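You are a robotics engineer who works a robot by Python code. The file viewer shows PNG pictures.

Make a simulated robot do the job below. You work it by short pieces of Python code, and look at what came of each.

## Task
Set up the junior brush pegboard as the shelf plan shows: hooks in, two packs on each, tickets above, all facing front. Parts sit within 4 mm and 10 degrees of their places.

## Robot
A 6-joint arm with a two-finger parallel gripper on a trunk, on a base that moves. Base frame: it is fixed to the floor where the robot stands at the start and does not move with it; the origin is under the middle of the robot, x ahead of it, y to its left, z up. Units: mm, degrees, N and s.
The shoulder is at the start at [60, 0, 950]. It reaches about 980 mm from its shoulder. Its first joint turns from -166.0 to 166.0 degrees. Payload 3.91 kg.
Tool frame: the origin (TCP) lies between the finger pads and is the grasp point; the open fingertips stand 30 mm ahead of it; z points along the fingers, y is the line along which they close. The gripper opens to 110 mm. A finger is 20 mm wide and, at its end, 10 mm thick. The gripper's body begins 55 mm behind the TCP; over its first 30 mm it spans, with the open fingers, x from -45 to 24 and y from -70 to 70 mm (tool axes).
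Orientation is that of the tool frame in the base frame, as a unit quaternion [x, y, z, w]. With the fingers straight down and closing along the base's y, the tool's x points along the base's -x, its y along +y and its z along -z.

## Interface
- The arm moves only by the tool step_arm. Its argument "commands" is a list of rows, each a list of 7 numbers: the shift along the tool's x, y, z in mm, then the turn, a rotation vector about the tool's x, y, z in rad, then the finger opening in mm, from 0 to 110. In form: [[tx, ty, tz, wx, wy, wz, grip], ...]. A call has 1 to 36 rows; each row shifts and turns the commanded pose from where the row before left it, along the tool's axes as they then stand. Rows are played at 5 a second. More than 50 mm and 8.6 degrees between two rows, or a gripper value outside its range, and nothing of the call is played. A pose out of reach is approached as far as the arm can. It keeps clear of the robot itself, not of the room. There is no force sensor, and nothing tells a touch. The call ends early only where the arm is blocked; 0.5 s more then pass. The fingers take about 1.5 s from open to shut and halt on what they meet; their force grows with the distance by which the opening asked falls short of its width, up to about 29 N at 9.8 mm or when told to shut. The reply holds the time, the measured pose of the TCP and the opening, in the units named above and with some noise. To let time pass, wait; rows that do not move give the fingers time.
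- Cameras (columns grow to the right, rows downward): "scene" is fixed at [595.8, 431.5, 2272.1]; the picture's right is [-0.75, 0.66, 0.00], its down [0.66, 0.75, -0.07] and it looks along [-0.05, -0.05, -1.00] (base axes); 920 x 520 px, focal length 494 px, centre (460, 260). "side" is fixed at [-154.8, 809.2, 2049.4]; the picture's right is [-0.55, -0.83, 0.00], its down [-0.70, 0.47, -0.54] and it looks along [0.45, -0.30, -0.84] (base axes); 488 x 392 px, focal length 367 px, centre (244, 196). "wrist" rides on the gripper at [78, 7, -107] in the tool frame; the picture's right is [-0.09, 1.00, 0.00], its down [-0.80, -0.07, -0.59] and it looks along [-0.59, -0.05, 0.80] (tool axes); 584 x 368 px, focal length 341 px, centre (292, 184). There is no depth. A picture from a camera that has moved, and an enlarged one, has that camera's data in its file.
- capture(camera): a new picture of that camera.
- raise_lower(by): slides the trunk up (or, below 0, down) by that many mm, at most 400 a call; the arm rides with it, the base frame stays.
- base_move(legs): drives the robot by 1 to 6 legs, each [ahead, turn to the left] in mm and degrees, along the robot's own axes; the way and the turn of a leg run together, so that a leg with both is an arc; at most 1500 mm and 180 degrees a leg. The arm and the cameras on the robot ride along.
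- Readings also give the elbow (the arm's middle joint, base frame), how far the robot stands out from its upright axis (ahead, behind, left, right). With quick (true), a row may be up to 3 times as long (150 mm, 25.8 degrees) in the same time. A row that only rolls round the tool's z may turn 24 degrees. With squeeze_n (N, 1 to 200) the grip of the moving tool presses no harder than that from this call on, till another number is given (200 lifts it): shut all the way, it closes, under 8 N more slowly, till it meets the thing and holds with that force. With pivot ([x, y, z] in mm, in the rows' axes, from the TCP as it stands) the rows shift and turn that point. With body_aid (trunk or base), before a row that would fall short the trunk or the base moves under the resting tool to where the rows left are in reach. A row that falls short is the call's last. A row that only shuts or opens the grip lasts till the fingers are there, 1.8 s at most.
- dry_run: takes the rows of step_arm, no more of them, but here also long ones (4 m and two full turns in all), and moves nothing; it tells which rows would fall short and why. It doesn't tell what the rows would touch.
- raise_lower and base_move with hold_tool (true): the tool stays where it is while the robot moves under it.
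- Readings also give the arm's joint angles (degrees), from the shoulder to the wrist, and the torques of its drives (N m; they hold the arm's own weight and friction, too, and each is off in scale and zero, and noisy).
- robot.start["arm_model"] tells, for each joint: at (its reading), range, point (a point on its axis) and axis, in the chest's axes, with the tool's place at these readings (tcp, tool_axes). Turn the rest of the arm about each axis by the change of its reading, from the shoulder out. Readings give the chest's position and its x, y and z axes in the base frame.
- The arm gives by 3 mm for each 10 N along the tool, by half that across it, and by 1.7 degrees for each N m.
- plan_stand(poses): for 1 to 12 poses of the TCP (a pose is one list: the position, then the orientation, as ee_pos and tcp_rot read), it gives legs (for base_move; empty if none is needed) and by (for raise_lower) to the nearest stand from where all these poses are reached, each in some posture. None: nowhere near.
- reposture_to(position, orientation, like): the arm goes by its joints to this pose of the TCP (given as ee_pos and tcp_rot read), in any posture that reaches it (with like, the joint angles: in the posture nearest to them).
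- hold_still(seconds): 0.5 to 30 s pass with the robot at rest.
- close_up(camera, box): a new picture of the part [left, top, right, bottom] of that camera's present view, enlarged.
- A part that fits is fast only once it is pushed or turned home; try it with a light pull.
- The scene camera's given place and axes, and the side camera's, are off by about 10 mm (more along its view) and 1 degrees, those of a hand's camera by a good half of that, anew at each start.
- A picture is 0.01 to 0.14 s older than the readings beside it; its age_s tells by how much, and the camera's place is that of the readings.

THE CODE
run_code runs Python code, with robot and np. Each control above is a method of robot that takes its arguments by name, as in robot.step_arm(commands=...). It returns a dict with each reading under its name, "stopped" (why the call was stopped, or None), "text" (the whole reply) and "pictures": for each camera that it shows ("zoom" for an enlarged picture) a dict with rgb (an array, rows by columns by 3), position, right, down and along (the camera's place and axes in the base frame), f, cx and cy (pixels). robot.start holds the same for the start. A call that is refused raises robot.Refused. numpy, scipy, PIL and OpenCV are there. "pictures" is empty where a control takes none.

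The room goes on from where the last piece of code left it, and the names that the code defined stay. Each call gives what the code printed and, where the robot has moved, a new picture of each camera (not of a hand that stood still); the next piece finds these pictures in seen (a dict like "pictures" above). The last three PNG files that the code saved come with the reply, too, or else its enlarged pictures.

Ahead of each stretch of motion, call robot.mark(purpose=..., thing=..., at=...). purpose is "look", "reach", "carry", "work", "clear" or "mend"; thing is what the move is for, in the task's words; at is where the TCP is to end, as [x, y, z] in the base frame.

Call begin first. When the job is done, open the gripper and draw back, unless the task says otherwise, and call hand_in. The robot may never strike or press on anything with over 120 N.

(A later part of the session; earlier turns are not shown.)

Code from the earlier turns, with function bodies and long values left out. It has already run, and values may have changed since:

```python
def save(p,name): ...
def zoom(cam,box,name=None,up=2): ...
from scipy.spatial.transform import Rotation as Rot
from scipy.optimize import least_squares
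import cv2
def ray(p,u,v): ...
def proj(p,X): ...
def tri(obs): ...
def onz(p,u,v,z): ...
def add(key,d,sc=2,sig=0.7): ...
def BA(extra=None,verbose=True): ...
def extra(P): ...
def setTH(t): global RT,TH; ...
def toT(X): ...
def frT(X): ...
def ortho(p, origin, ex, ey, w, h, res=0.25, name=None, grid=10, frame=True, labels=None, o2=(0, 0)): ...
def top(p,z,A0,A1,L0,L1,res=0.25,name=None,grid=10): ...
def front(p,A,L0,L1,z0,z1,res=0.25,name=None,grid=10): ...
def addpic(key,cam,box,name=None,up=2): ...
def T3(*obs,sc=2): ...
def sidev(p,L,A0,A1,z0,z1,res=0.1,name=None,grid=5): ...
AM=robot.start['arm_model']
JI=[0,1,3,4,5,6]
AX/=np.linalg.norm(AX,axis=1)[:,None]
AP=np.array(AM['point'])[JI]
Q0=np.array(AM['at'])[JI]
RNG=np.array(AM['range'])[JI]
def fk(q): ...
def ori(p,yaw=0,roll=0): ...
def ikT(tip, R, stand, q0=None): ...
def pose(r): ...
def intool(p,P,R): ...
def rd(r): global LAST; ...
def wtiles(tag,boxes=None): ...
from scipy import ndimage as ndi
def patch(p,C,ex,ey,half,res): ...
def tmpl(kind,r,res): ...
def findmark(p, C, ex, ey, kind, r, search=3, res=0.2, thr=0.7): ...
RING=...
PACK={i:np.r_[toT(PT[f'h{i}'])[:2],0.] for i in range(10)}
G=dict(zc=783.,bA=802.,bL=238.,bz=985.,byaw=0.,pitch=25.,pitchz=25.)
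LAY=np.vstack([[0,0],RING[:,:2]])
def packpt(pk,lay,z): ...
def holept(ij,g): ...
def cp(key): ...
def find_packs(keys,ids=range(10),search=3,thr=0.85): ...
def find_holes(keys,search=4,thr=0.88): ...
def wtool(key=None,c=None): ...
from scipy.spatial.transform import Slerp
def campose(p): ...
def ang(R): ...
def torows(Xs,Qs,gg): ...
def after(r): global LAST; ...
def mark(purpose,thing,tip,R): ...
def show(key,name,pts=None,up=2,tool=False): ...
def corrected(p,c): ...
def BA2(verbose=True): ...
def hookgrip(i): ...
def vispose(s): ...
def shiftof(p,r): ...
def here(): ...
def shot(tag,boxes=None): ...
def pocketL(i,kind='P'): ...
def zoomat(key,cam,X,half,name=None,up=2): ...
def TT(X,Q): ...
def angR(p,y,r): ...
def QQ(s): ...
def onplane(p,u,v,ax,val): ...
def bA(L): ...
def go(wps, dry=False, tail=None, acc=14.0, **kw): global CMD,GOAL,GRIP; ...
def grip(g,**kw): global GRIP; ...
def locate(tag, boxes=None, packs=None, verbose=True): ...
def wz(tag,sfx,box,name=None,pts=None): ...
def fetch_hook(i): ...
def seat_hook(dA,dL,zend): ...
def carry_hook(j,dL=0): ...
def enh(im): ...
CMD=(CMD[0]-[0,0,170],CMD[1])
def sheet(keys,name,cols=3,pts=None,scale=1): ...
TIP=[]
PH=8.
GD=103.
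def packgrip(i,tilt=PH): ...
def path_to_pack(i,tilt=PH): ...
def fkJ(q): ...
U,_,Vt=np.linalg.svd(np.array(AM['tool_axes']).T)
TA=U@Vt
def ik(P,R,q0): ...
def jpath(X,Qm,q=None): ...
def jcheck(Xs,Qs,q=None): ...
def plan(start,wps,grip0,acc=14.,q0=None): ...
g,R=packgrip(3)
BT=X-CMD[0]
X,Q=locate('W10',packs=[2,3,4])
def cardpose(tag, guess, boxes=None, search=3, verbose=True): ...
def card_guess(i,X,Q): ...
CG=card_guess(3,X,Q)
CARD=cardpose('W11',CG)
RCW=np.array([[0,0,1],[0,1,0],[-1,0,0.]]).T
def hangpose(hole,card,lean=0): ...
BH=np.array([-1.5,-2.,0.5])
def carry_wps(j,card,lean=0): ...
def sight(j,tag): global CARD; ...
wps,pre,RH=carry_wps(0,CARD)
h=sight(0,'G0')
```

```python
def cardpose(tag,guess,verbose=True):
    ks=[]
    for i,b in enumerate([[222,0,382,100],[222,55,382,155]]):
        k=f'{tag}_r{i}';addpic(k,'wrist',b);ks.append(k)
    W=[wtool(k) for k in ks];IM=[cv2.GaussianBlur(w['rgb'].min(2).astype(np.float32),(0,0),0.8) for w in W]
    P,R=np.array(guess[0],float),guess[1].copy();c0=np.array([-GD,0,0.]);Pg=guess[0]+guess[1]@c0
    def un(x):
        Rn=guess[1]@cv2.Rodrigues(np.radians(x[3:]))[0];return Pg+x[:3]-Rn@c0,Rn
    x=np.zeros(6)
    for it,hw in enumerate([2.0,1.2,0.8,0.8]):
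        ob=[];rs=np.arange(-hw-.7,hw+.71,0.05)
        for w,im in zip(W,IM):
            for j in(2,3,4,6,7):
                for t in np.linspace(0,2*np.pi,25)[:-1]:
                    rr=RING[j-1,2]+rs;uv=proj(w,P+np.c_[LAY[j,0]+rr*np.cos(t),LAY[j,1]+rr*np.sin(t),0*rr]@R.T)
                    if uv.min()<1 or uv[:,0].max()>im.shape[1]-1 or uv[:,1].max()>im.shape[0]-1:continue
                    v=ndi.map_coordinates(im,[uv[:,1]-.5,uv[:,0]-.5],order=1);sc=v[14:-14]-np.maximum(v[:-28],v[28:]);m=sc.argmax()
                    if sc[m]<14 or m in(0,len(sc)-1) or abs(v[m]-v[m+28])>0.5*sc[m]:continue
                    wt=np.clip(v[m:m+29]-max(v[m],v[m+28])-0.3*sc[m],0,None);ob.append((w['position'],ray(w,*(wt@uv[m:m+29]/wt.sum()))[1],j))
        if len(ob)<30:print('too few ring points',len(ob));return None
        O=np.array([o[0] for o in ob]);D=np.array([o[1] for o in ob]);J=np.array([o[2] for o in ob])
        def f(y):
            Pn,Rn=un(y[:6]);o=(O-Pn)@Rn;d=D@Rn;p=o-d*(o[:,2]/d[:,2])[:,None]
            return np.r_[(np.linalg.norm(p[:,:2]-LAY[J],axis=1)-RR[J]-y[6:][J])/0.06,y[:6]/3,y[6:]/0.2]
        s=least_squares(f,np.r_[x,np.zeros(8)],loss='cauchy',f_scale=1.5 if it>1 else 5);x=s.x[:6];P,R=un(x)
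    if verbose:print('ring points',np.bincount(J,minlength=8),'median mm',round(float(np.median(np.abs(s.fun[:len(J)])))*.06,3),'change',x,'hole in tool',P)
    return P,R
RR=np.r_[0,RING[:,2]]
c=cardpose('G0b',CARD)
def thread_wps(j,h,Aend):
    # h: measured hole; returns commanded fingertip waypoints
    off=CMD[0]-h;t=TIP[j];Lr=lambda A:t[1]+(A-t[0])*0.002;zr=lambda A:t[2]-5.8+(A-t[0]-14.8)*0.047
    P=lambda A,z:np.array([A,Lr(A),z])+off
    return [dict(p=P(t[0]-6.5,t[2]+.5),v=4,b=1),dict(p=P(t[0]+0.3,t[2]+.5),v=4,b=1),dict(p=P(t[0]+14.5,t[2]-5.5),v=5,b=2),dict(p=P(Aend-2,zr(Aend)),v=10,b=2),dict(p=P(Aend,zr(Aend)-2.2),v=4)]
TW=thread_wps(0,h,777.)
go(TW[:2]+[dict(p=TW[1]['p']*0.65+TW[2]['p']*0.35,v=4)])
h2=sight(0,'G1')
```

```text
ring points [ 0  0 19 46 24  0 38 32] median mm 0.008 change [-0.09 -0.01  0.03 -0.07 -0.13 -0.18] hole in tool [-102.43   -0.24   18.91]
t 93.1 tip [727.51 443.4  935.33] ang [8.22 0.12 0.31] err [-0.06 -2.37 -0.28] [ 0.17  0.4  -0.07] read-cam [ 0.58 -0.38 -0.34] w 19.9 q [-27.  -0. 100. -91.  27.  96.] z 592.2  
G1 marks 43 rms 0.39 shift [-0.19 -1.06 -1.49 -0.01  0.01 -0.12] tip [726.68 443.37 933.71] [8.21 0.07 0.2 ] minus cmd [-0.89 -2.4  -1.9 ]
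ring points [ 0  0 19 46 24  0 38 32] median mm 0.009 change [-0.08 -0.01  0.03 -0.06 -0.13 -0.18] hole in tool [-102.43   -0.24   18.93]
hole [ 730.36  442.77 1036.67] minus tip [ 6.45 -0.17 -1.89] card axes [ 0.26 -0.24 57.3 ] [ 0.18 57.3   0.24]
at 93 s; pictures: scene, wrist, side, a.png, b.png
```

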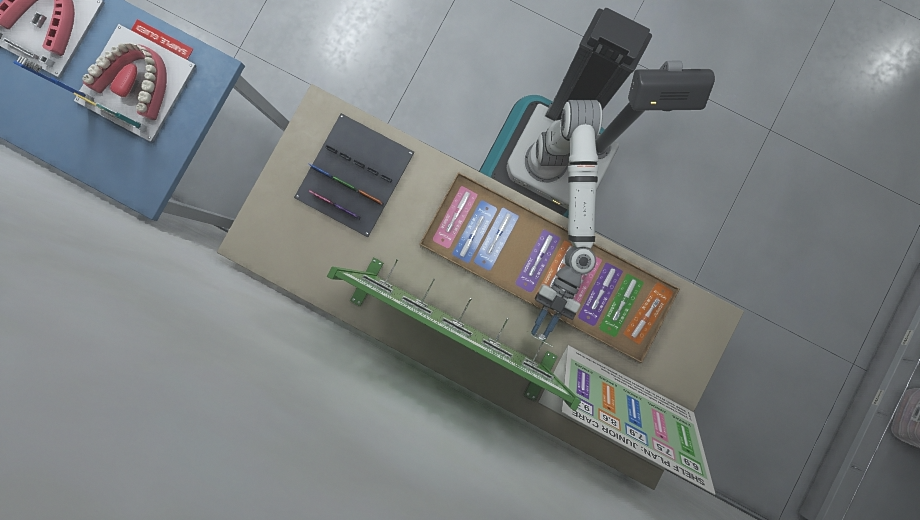

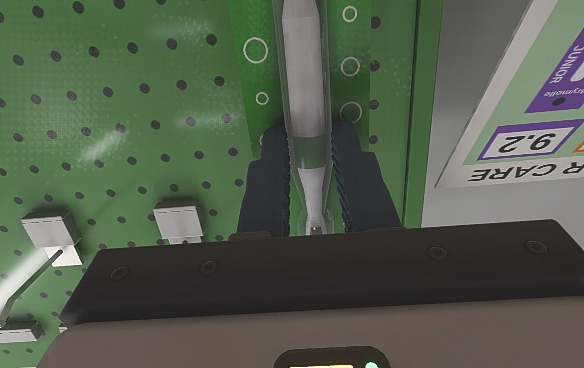

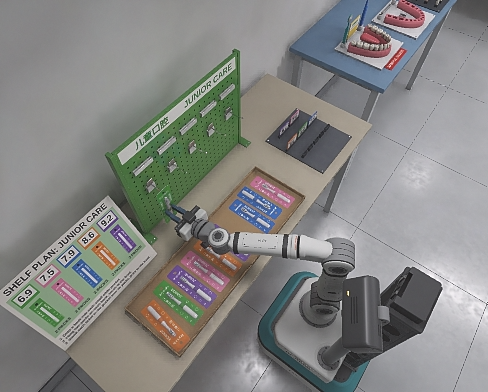

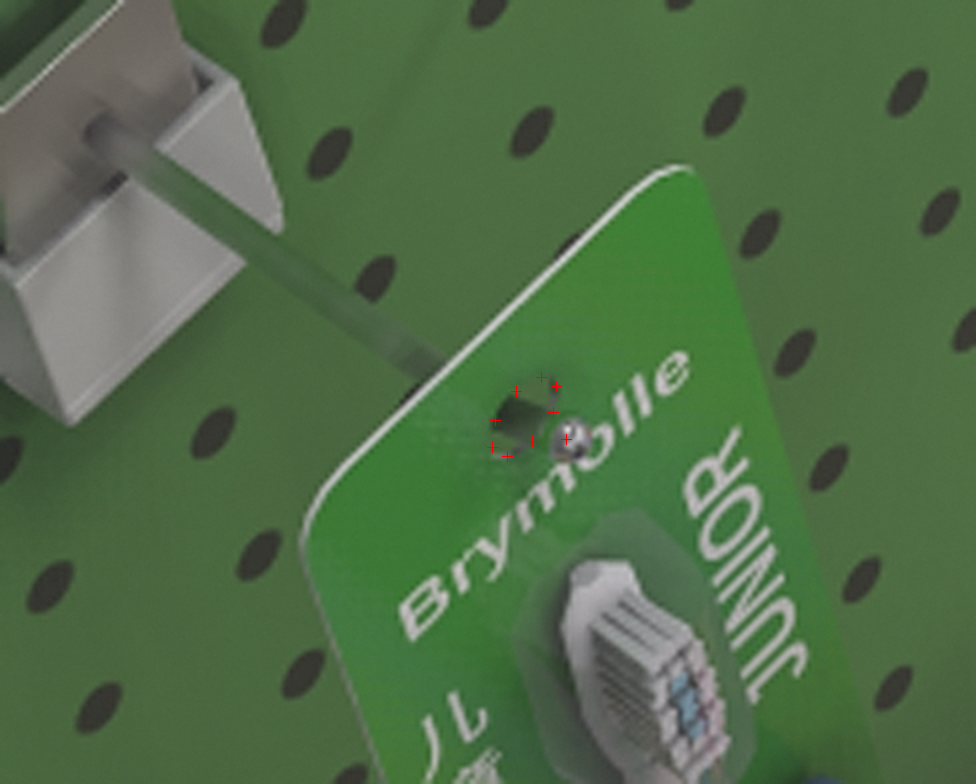

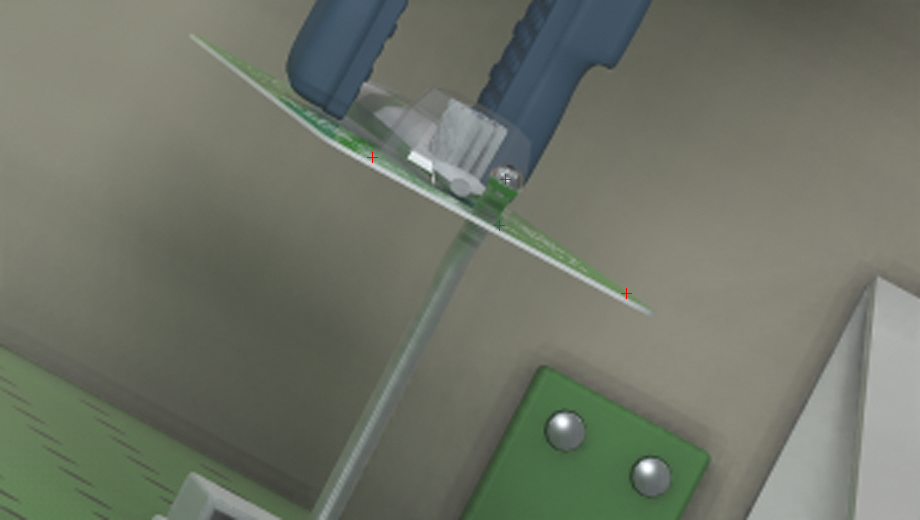

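```python
go(TW[2:])
h2=sight(0,'G2')
```

```text
t 94.9 tip [774.36 444.12 931.86] ang [7.83 0.12 0.03] err [-1.04 -1.75  0.85] [-0.11  0.   -0.06] read-cam [0.18 0.32 0.07] w 19.9 q [-24.   6.  94. -92.  25.  96.] z 592.2  
G2 marks 22 rms 0.15 shift [-0.58 -1.03 -0.92  0.01  0.01 -0.  ] tip [774.04 443.71 930.46] [7.83 0.13 0.02] minus cmd [-1.35 -2.16 -0.55]
ring points [ 0  0 19 46 24  0 38 32] median mm 0.009 change [ 0.   -0.   -0.01 -0.02 -0.03 -0.  ] hole in tool [-102.42   -0.25   18.88]
hole [ 776.98  443.42 1033.45] minus tip [53.07  0.47 -5.11] card axes [-0.15 -0.07 57.3 ] [ 0.14 57.3   0.07]
at 95 s; pictures: scene, wrist, side, a.png, b.png
```

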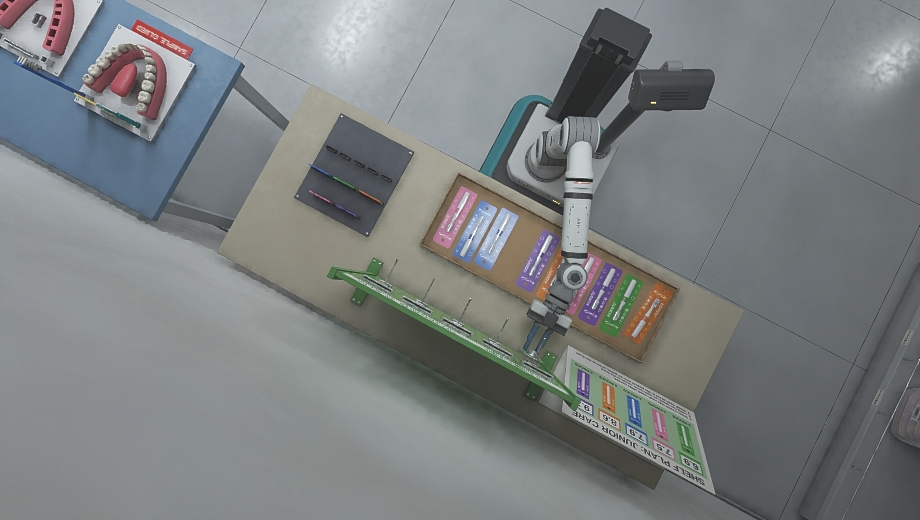

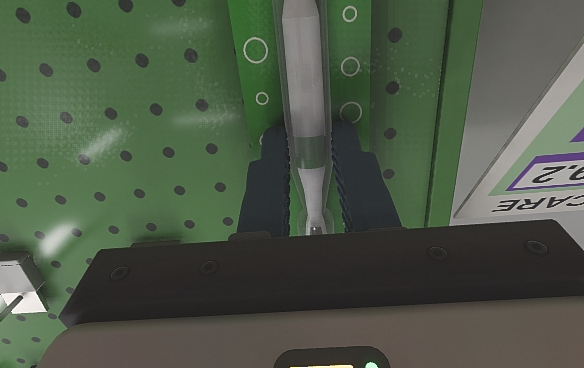

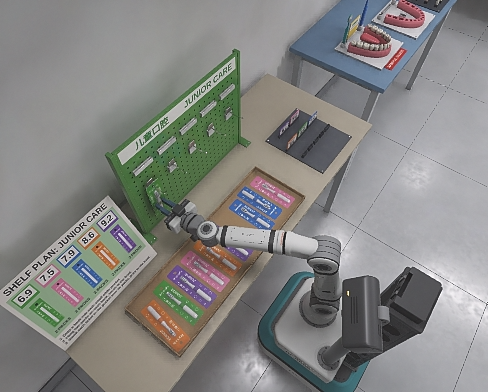

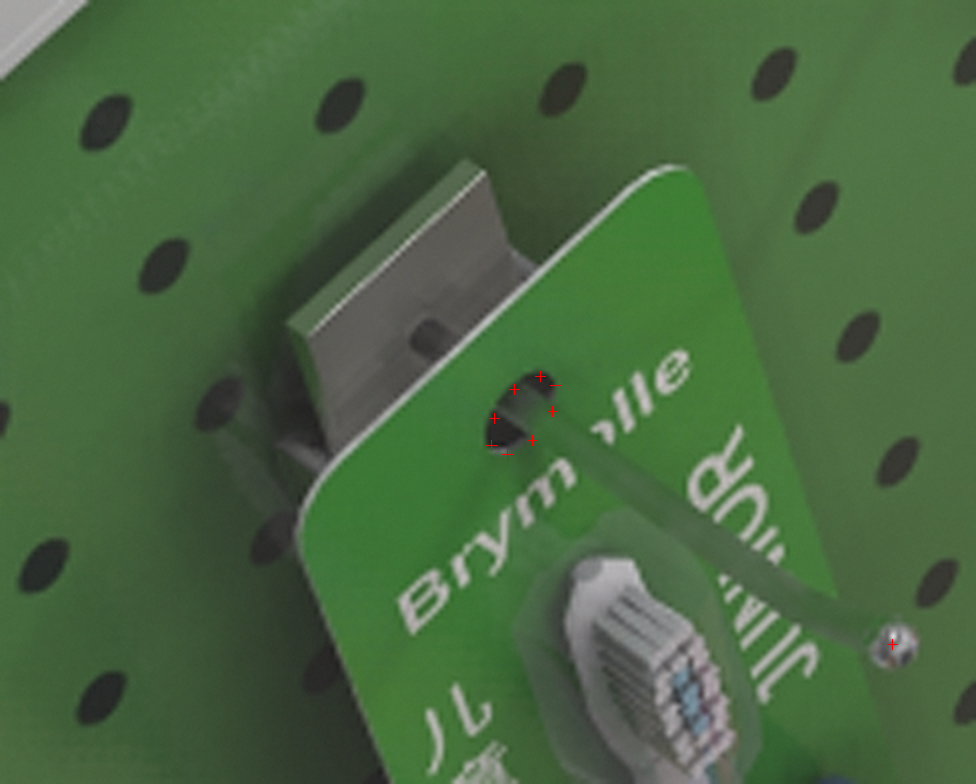

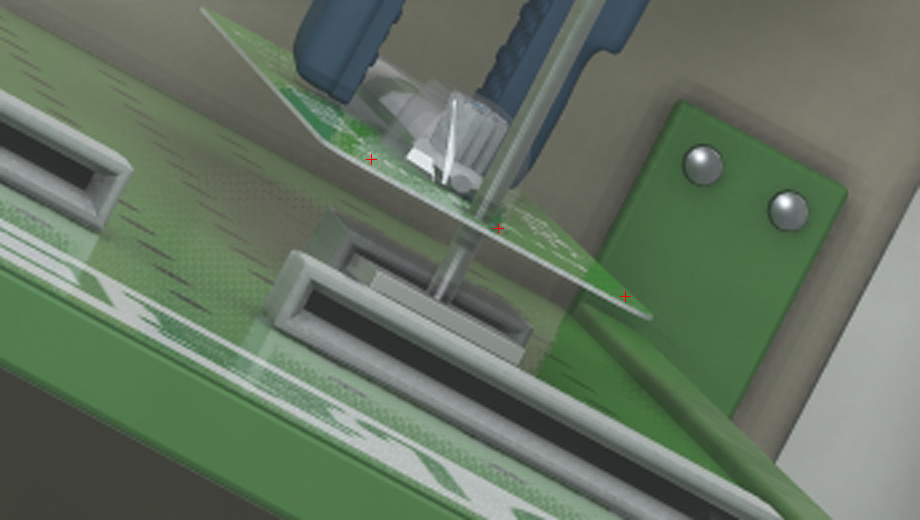

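```python
NAME={0:'pink',1:'blue',2:'blue',3:'green',4:'purple',5:'orange',6:'pink',7:'purple',8:'green',9:'orange'}
LEFT=set(range(10))-{3}
BT=np.array([-0.7,-2.8,1.2])
def release(name):
    C=CMD[0].copy();mark('clear',name+' pack',[680,C[1],C[2]],CMD[1]);grip(31)
def reach_wps(i,tilt=PH):
    C=CMD[0].copy();g,R=packgrip(i,tilt);g=g-BT
    return [dict(p=[682,C[1],C[2]+2],R=CMD[1],g=33,v=26,b=25),dict(p=[590,g[1]+(C[1]-g[1])*.6,895],R=ori(52),b=70),dict(p=g+[4,0,48],R=R,b=25),dict(p=g+[0,0,14],R=R,v=20)]
def pick(i,tilt=PH,wps=None):
    global CARD
    g,R=packgrip(i,tilt);mark('reach',NAME[i]+' pack',g,R)
    go(wps or reach_wps(i,tilt))
    X,Q=locate(f'A{i}',packs=[k for k in LEFT if abs(k-i)<3]);b=X-CMD[0]
    assert np.linalg.norm(b-BT)<4
    go([dict(p=g-b,R=R,g=29,v=9)],tail=[0])
    LEFT.discard(i)
    pk=PACK[i];gs=card_guess(i,g,R);CARD=cardpose(f'B{i}',gs)
    addpic('tmp','wrist',[187,0,427,170]);show('tmp','c.png',up=1)
release('green');pick(8)
zoomat('tmp_s','side',[770,443,960],40,'a.png',2);
```

```text
t 95.4 tip [774.45 444.36 931.46] ang [7.83 0.12 0.03] err [-0.94 -1.5   0.45] [-0.11  0.   -0.07] read-cam [0.19 0.44 0.07] w 31.2 q [-24.   6.  94. -92.  25.  96.] z 592.2  
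t 99.6 tip [505.5  648.82 798.27] ang [98.04 -0.06  0.01] err [-1.2  -1.41 -1.37] [0.01 0.04 0.05] read-cam [-0.09 -0.35 -0.88] w 33.0 q [-44.  25.  56.   6. 104.  46.] z 592.2  
A8 marks 15 rms 0.09 shift [-0.13  1.75  0.34 -0.01 -0.02  0.15] tip [507.22 648.53 798.82] [98.02 -0.21  0.06] minus cmd [ 0.52 -1.7  -0.83]
t 100.9 tip [504.05 648.38 787.13] ang [97.99 -0.09  0.06] err [-1.43 -0.76 -0.54] [ 0.06 -0.01  0.02] read-cam [ 0.16 -0.    0.16] w 20.0 q [-44.  24.  60.   6. 102.  46.] z 592.2  
ring points [ 0  0 19 48 24  0 36 34] median mm 0.007 change [-0.59 -0.15  0.18  0.04 -0.06  0.13] hole in tool [-102.97    0.08   18.59]
at 101 s; pictures: scene, wrist, side, c.png, a.png
```

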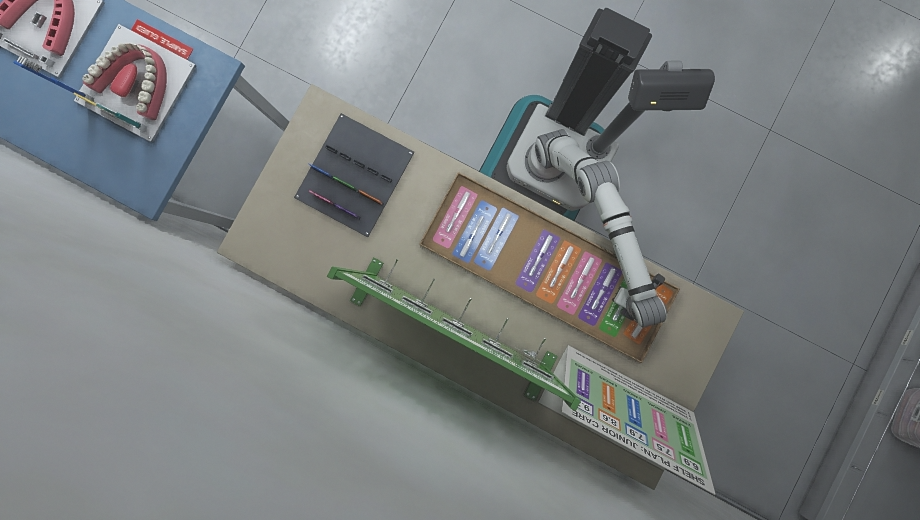

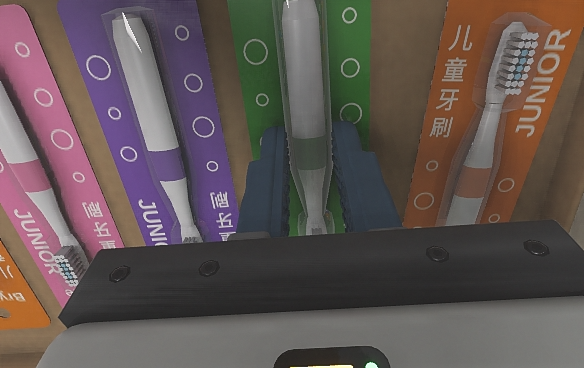

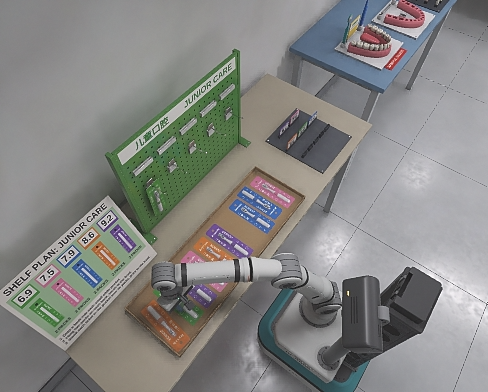

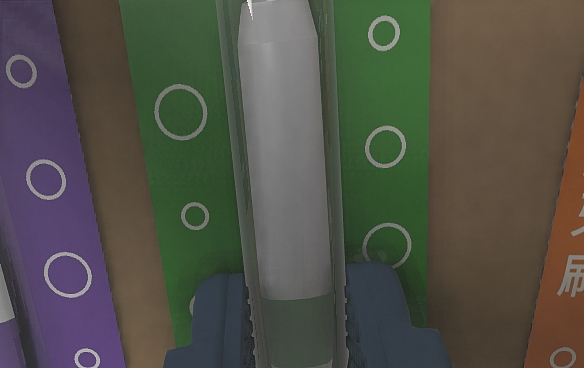

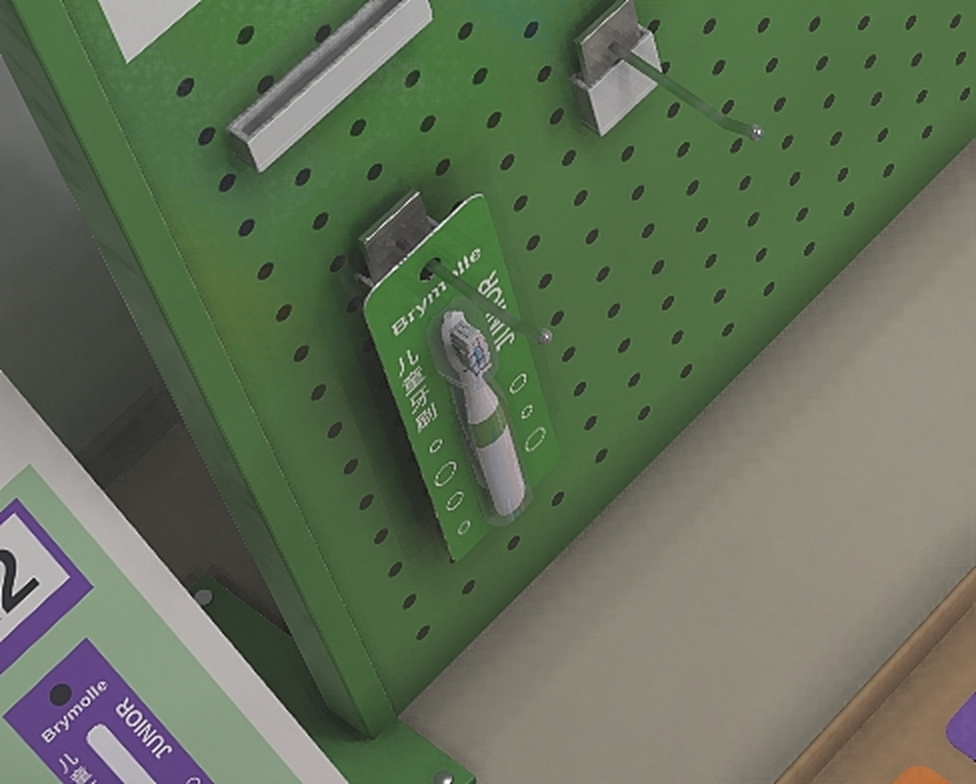

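```python
BH=np.array([-1.8,-2.4,-1.3])
def carry(j,name,Aend,lean=0,wps=None):
    w,pre,RH=carry_wps(j,CARD,lean);mark('carry',name+' pack',pre+[Aend-711,0,-6],RH)
    go(wps or w);return sight(j,'G')
h=carry(0,'green',753)
zoomat('tmp_c','scene',[755,443,1036],20,'c.png',1);print(onplane('tmp_c',460,260,2,1048))
```

```text
t 104.8 tip [709.32 442.23 935.88] ang [8.09 0.03 0.25] err [-1.24 -3.26 -0.82] [0.13 0.03 0.07] read-cam [ 0.01 -0.22 -0.2 ] w 20.2 q [-28.  -2. 102. -91.  28.  96.] z 592.1  
G marks 41 rms 0.29 shift [-0.27 -1.1  -0.44  0.01 -0.03 -0.04] tip [709.46 441.97 934.66] [ 8.1  -0.02  0.23] minus cmd [-1.1  -3.52 -2.04]
ring points [ 0  0 18 48 24  0 36 34] median mm 0.008 change [-0.13  0.01  0.   -0.06 -0.09 -0.19] hole in tool [-103.08   -0.25   18.44]
hole [ 712.54  441.3  1038.34] minus tip [-11.37  -1.64  -0.22] card axes [-0.05 -0.29 57.3 ] [ 0.04 57.3   0.29]
[ 754.46  440.7  1048.  ]
at 105 s; pictures: scene, wrist, side, a.png, b.png, c.png
```

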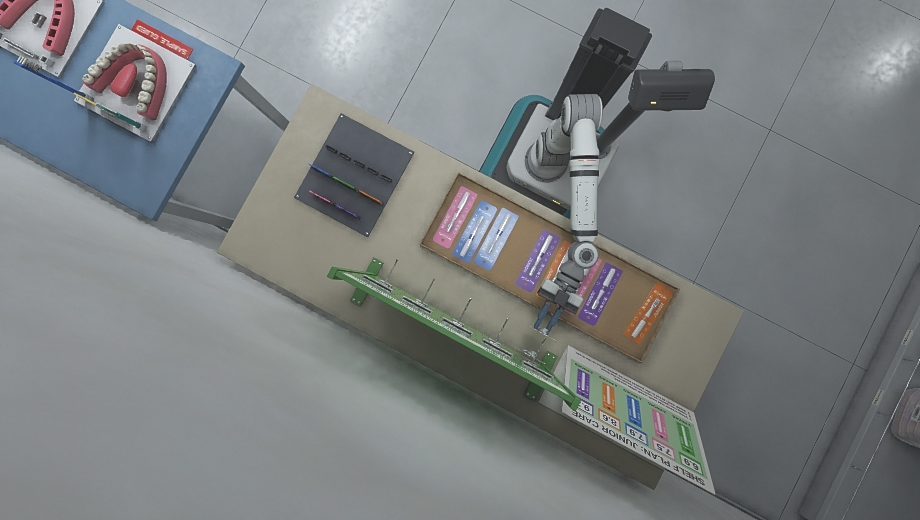

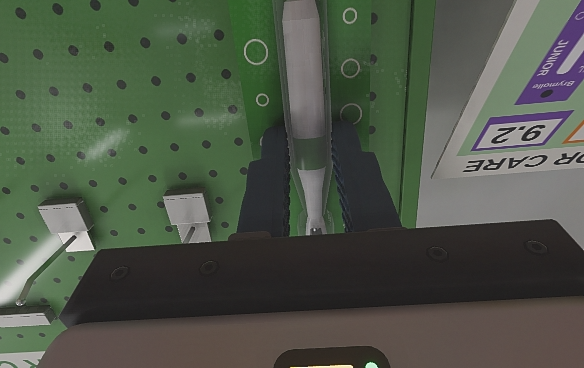

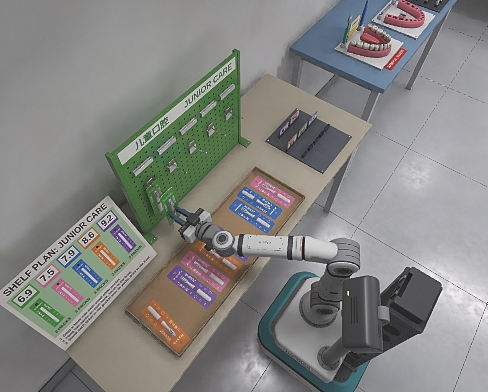

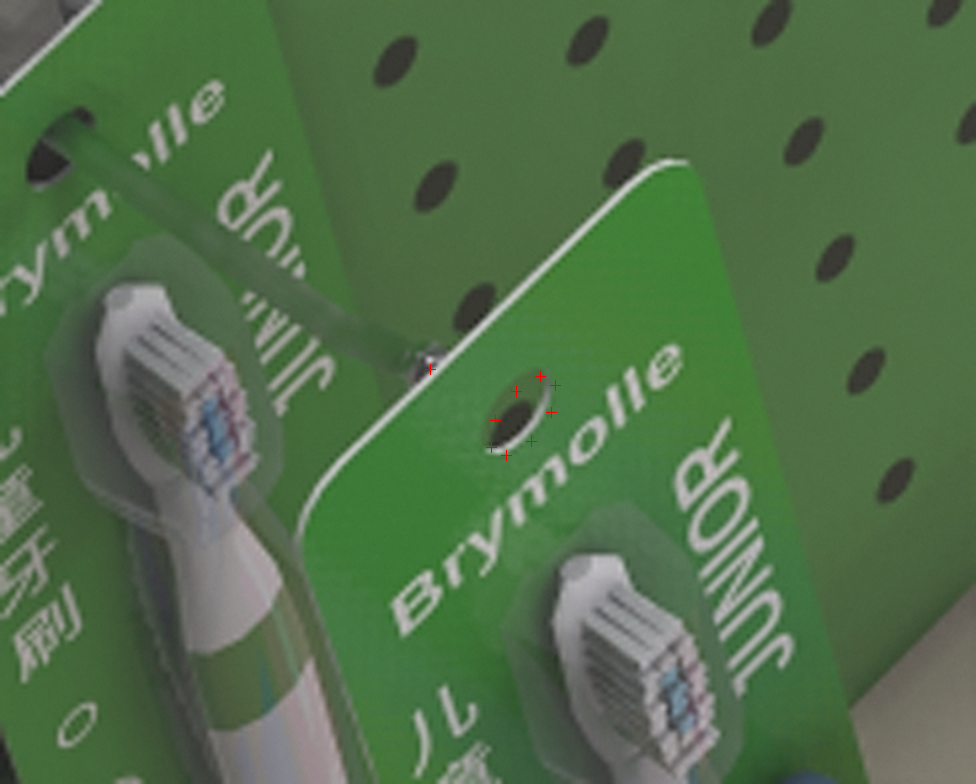

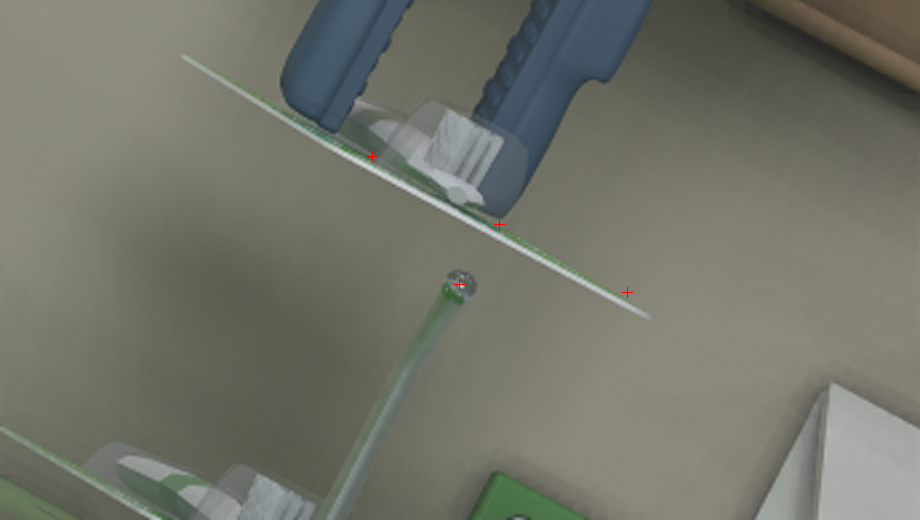

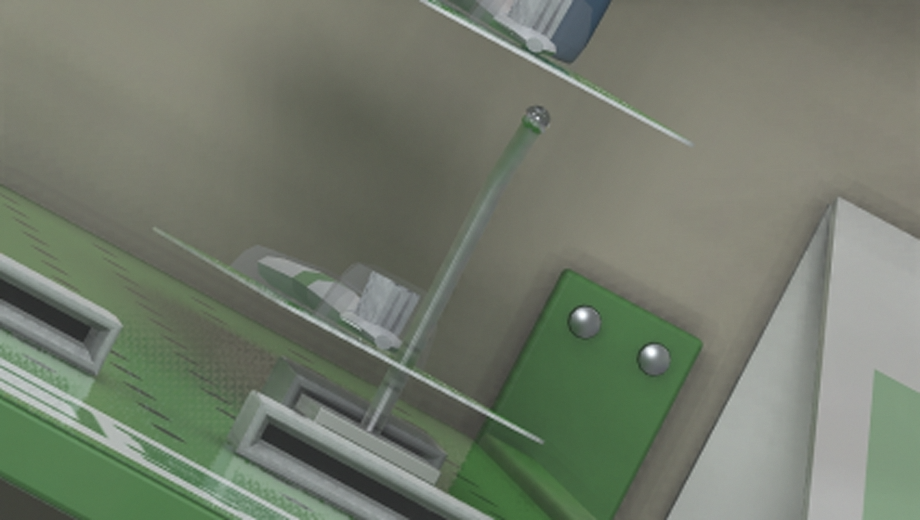

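```python
def thread_wps(j,h,Aend):
    off=CMD[0]-h;t=TIP[j];Lr=lambda A:t[1]+(A-t[0])*0.002;zr=lambda A:t[2]-5.8+(A-t[0]-14.8)*0.047
    P=lambda A,z:np.array([A-1.5,Lr(A),z])+off
    return [dict(p=P(t[0]-5.5,t[2]+.4),v=4,b=1),dict(p=P(t[0]+0.3,t[2]+.4),v=4,b=1),dict(p=P(t[0]+14.5,t[2]-5.7),v=5,b=2),dict(p=P(Aend-2,zr(Aend)-.6),v=10,b=2),dict(p=P(Aend,zr(Aend)-2.8),v=4)]
def thread(j,h,Aend):
    go(thread_wps(j,h,Aend));return sight(j,'G')
h2=thread(0,h,754)
```

```text
t 106.6 tip [748.95 445.16 929.04] ang [ 8.18 -0.1   0.26] err [-1.57 -2.04  0.  ] [ 0.13  0.11 -0.06] read-cam [-0.02  0.24  0.04] w 20.2 q [-26.   3.  98. -92.  26.  97.] z 592.1  
G marks 36 rms 0.31 shift [-0.43 -0.47 -1.24 -0.    0.   -0.03] tip [748.07 444.85 928.  ] [ 8.18 -0.11  0.23] minus cmd [-2.45 -2.35 -1.04]
ring points [ 0  0 17 48 24  0 36 34] median mm 0.008 change [-0.01 -0.    0.02 -0.01  0.03 -0.  ] hole in tool [-103.09   -0.26   18.52]
hole [ 751.36  444.16 1031.68] minus tip [27.46  1.22 -6.88] card axes [ 0.06 -0.3  57.3 ] [ 0.13 57.3   0.3 ]
at 107 s; pictures: scene, wrist, side, a.png, b.png
```

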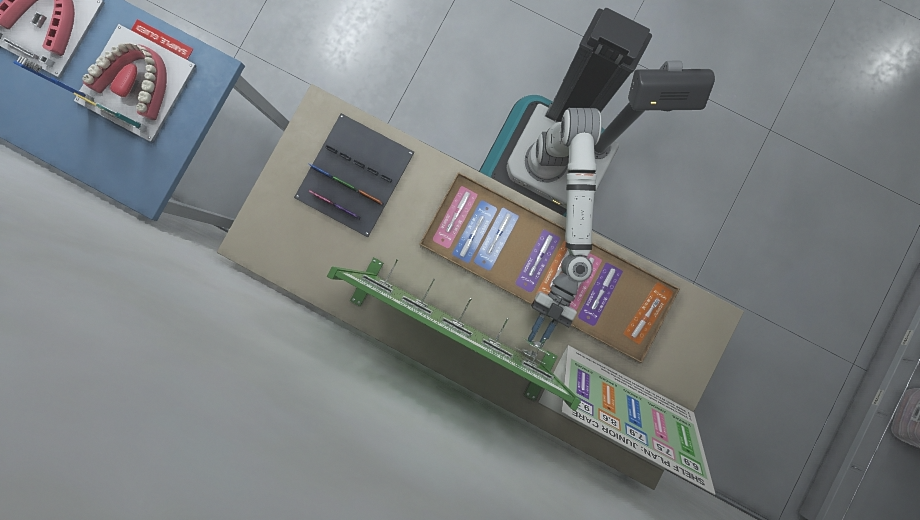

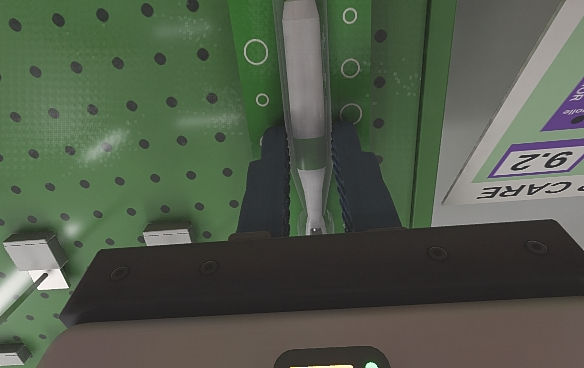

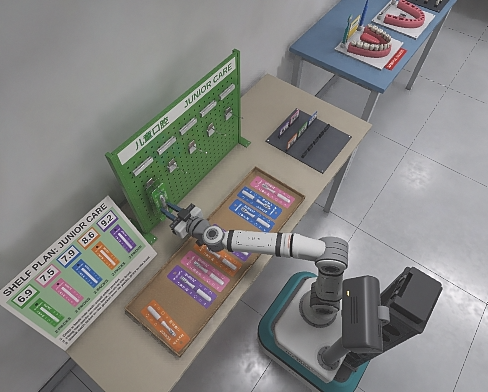

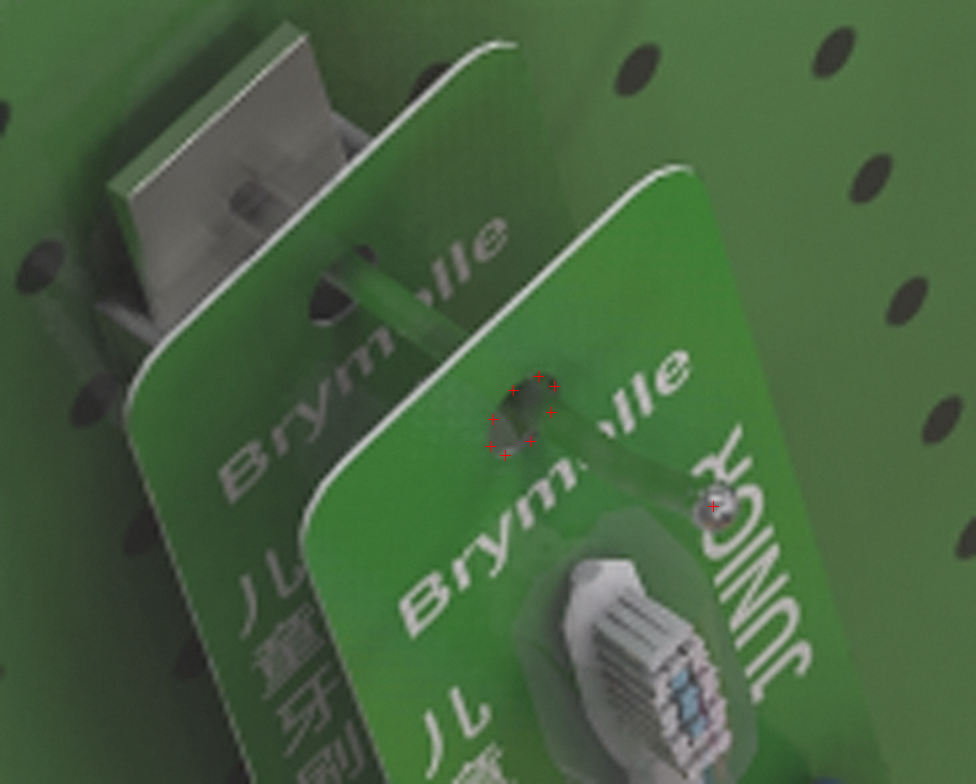

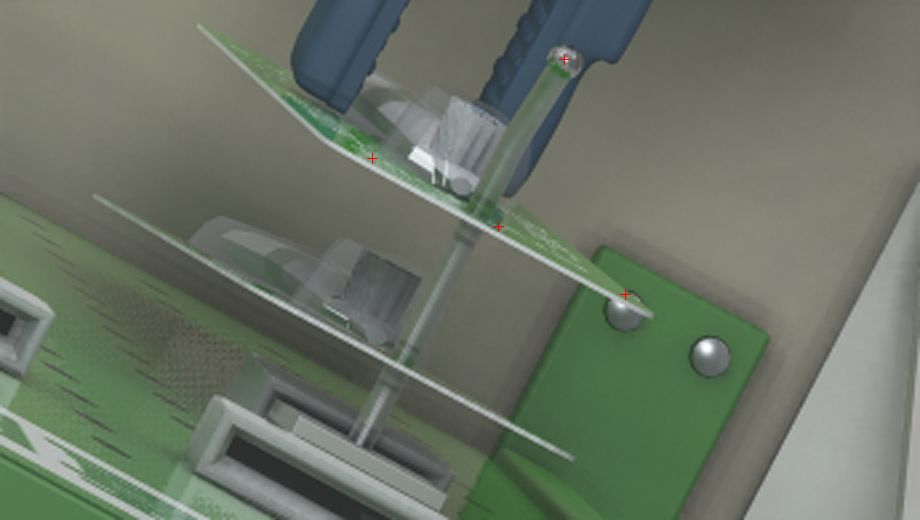

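```python
BT=np.array([-0.1,-2.2,0.2])
release('green');pick(6)
zoomat('tmp_s','side',[770,443,960],40,'a.png',2);
```

```text
t 107.4 tip [748.78 445.11 928.88] ang [ 8.18 -0.1   0.26] err [-1.73 -2.09 -0.17] [ 0.13  0.11 -0.06] read-cam [-0.    0.23 -0.08] w 31.3 q [-26.   3.  98. -92.  26.  97.] z 592.2  
t 111.7 tip [503.62 504.76 800.17] ang [97.97 -0.2   0.11] err [-2.17 -2.88 -0.47] [ 0.11 -0.03 -0.05] read-cam [-0.   -0.12  0.11] w 32.2 q [-32.  10.  78.   4.  99.  33.] z 592.2  
A6 marks 16 rms 0.1 shift [ 0.58  1.02  0.55 -0.    0.01  0.06] tip [504.84 505.26 800.18] [97.96 -0.24  0.14] minus cmd [-0.95 -2.38 -0.47]
t 113.5 tip [504.48 506.05 787.19] ang [97.93 -0.2   0.28] err [-2.16 -1.77 -0.12] [ 0.28 -0.07 -0.06] read-cam [ 0.06 -0.31 -0.22] w 20.4 q [-32.  10.  80.   4.  97.  32.] z 592.2  
ring points [ 0  0 21 46 24  0 38 32] median mm 0.008 change [-0.05 -0.17  0.39 -0.28  0.1   0.15] hole in tool [-102.47    0.1    19.1 ]
at 114 s; pictures: scene, wrist, side, c.png, a.png
```

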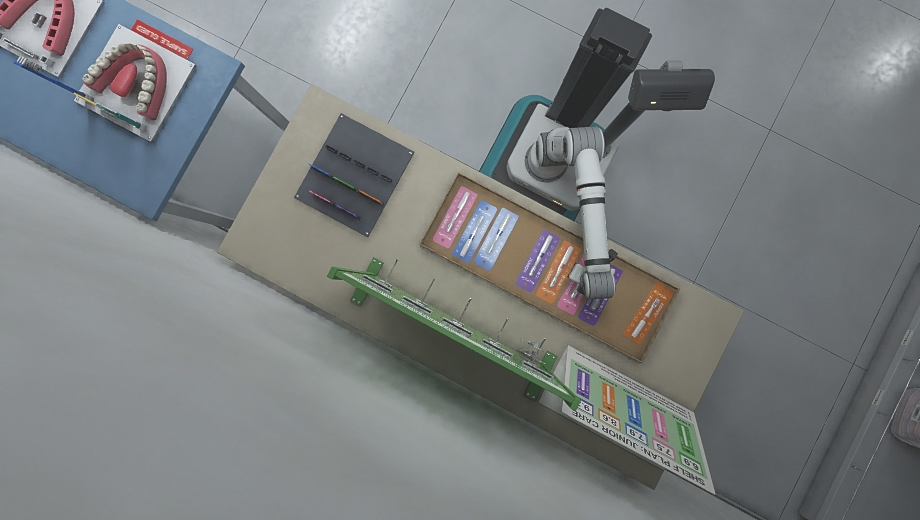

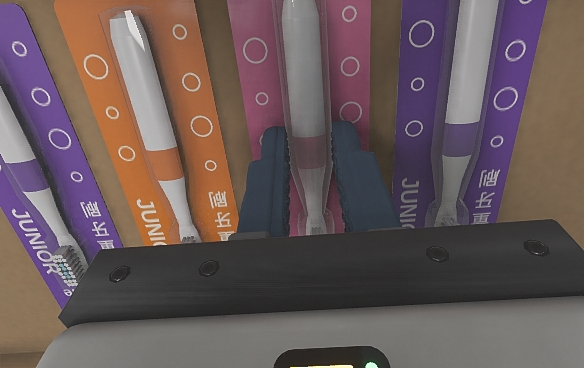

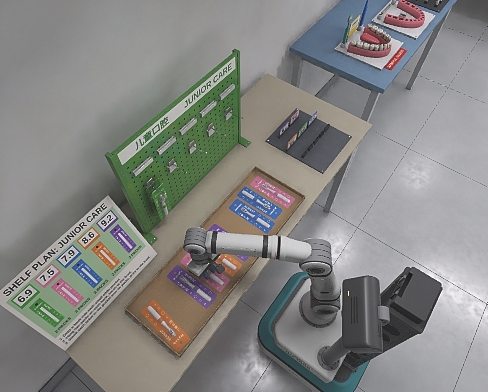

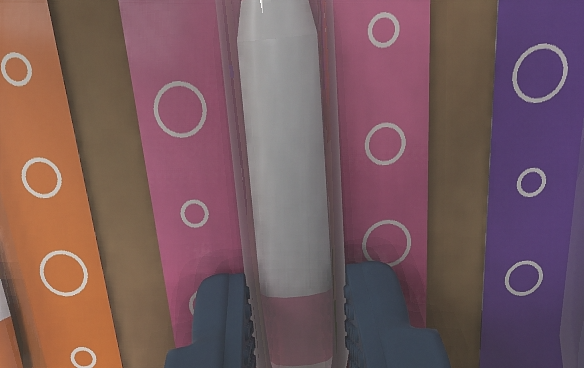

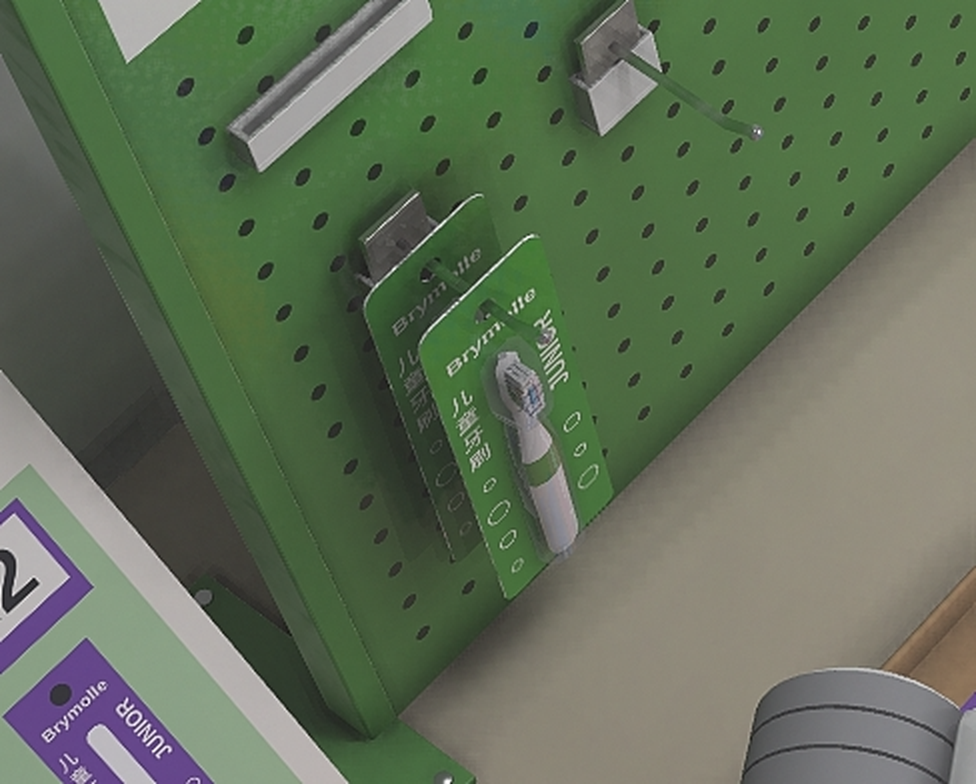

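```python
BH=np.array([-1.5,-2.6,-1.3])
w,_,_=carry_wps(1,CARD);go(w,dry=True)
h=carry(1,'pink',777)
```

```text
joints min [-32. -13.  75. -96.  14.  29.   0.] max [-13.  10. 110.   4. 101.  98.   0.] step [ 2.  3.  4. 13.  9. 12.  0.] end [-13.  -8. 108. -96.  14.  98.   0.] rows 19
every row is in reach
t 117.8 tip [708.79 339.3  936.8 ] ang [8.04 0.51 0.31] err [-1.23 -1.34 -0.35] [0.16 0.15 0.23] read-cam [ 0.16 -0.56  0.06] w 20.4 q [-13.  -8. 108. -96.  13.  99.] z 592.1  
G marks 42 rms 0.22 shift [-0.78 -0.75 -1.25 -0.02  0.   -0.14] tip [708.02 338.61 935.51] [8.03 0.44 0.19] minus cmd [-1.99 -2.04 -1.63]
ring points [ 0  0 18 46 24  0 38 32] median mm 0.01 change [-0.12 -0.   -0.01 -0.02 -0.11 -0.19] hole in tool [-102.56   -0.24   18.88]
hole [ 711.34  338.05 1038.62] minus tip [-12.45   0.16   0.18] card axes [ 0.02 -0.23 57.3 ] [-0.14 57.3   0.23]
at 118 s; pictures: scene, wrist, side, a.png, b.png
```

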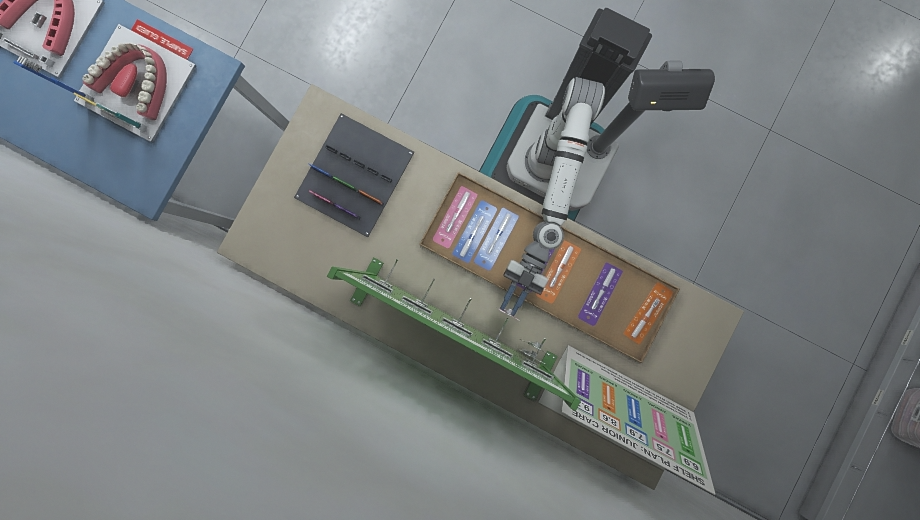

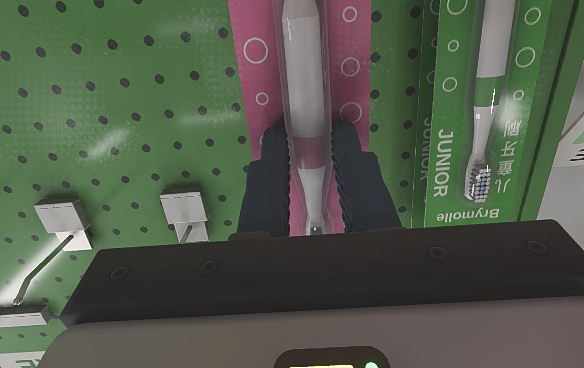

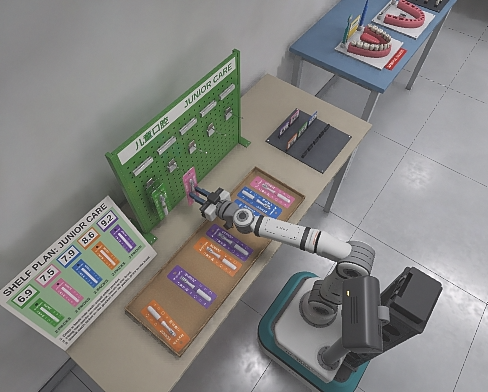

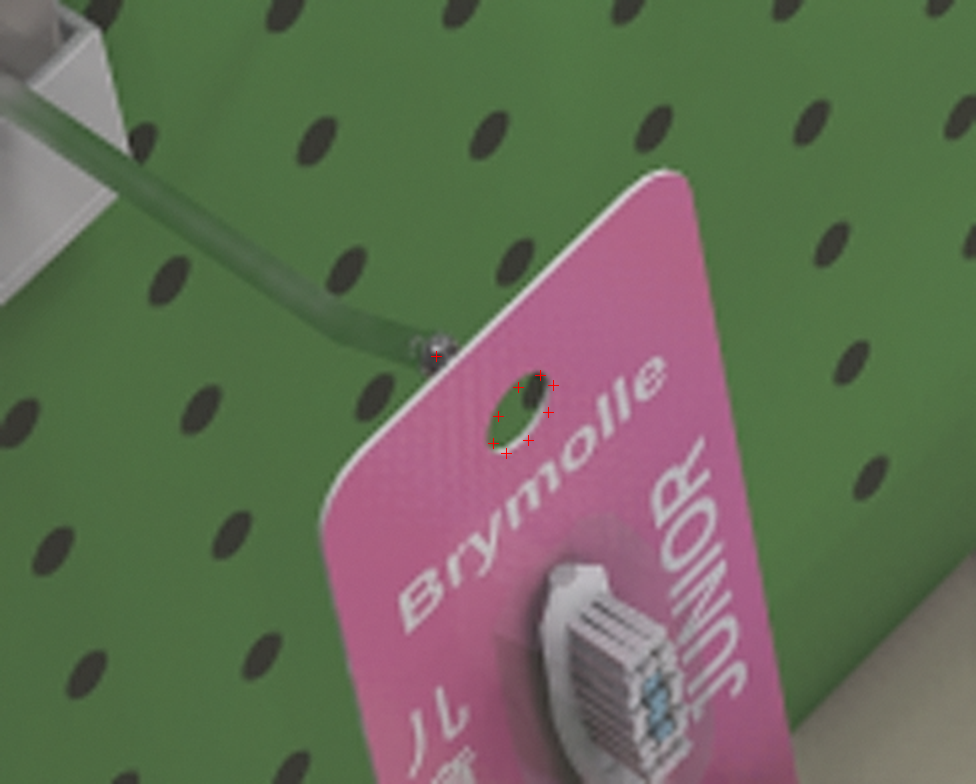

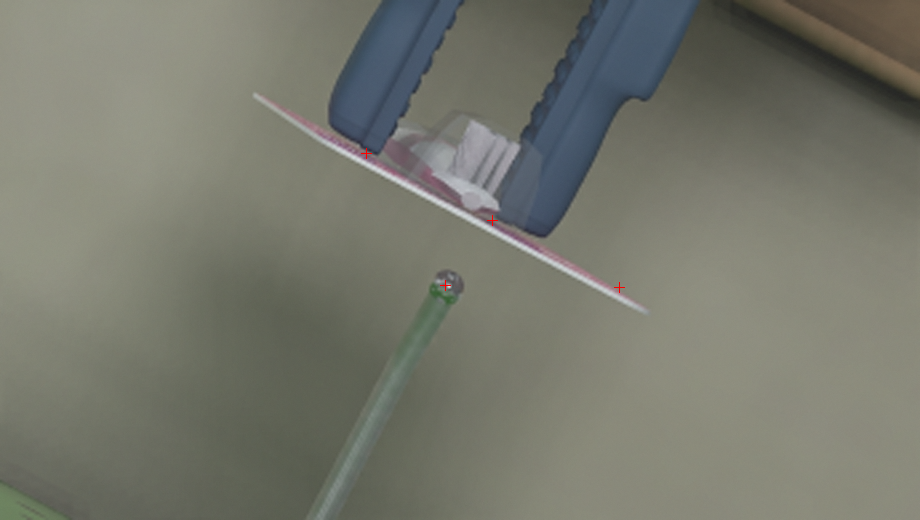

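```python
h2=thread(1,h,778)
```

```text
t 120.2 tip [774.46 339.03 929.01] ang [8.06 0.47 0.17] err [-0.71 -1.56 -1.21] [0.02 0.16 0.19] read-cam [ 0.11  0.13 -0.35] w 20.4 q [ -11.    1.   99. -101.   11.  103.] z 592.1  
G marks 24 rms 0.23 shift [-0.94  0.85 -0.24 -0.03 -0.02 -0.01] tip [773.81 337.97 929.62] [8.03 0.45 0.17] minus cmd [-1.36 -2.62 -0.6 ]
ring points [ 0  0 18 46 24  0 38 32] median mm 0.01 change [-0.   -0.    0.01  0.    0.   -0.  ] hole in tool [-102.57   -0.25   18.89]
hole [ 777.15  337.42 1032.73] minus tip [53.36 -0.47 -5.71] card axes [ 0.02 -0.22 57.3 ] [-0.15 57.3   0.22]
at 120 s; pictures: scene, wrist, side, a.png, b.png
```

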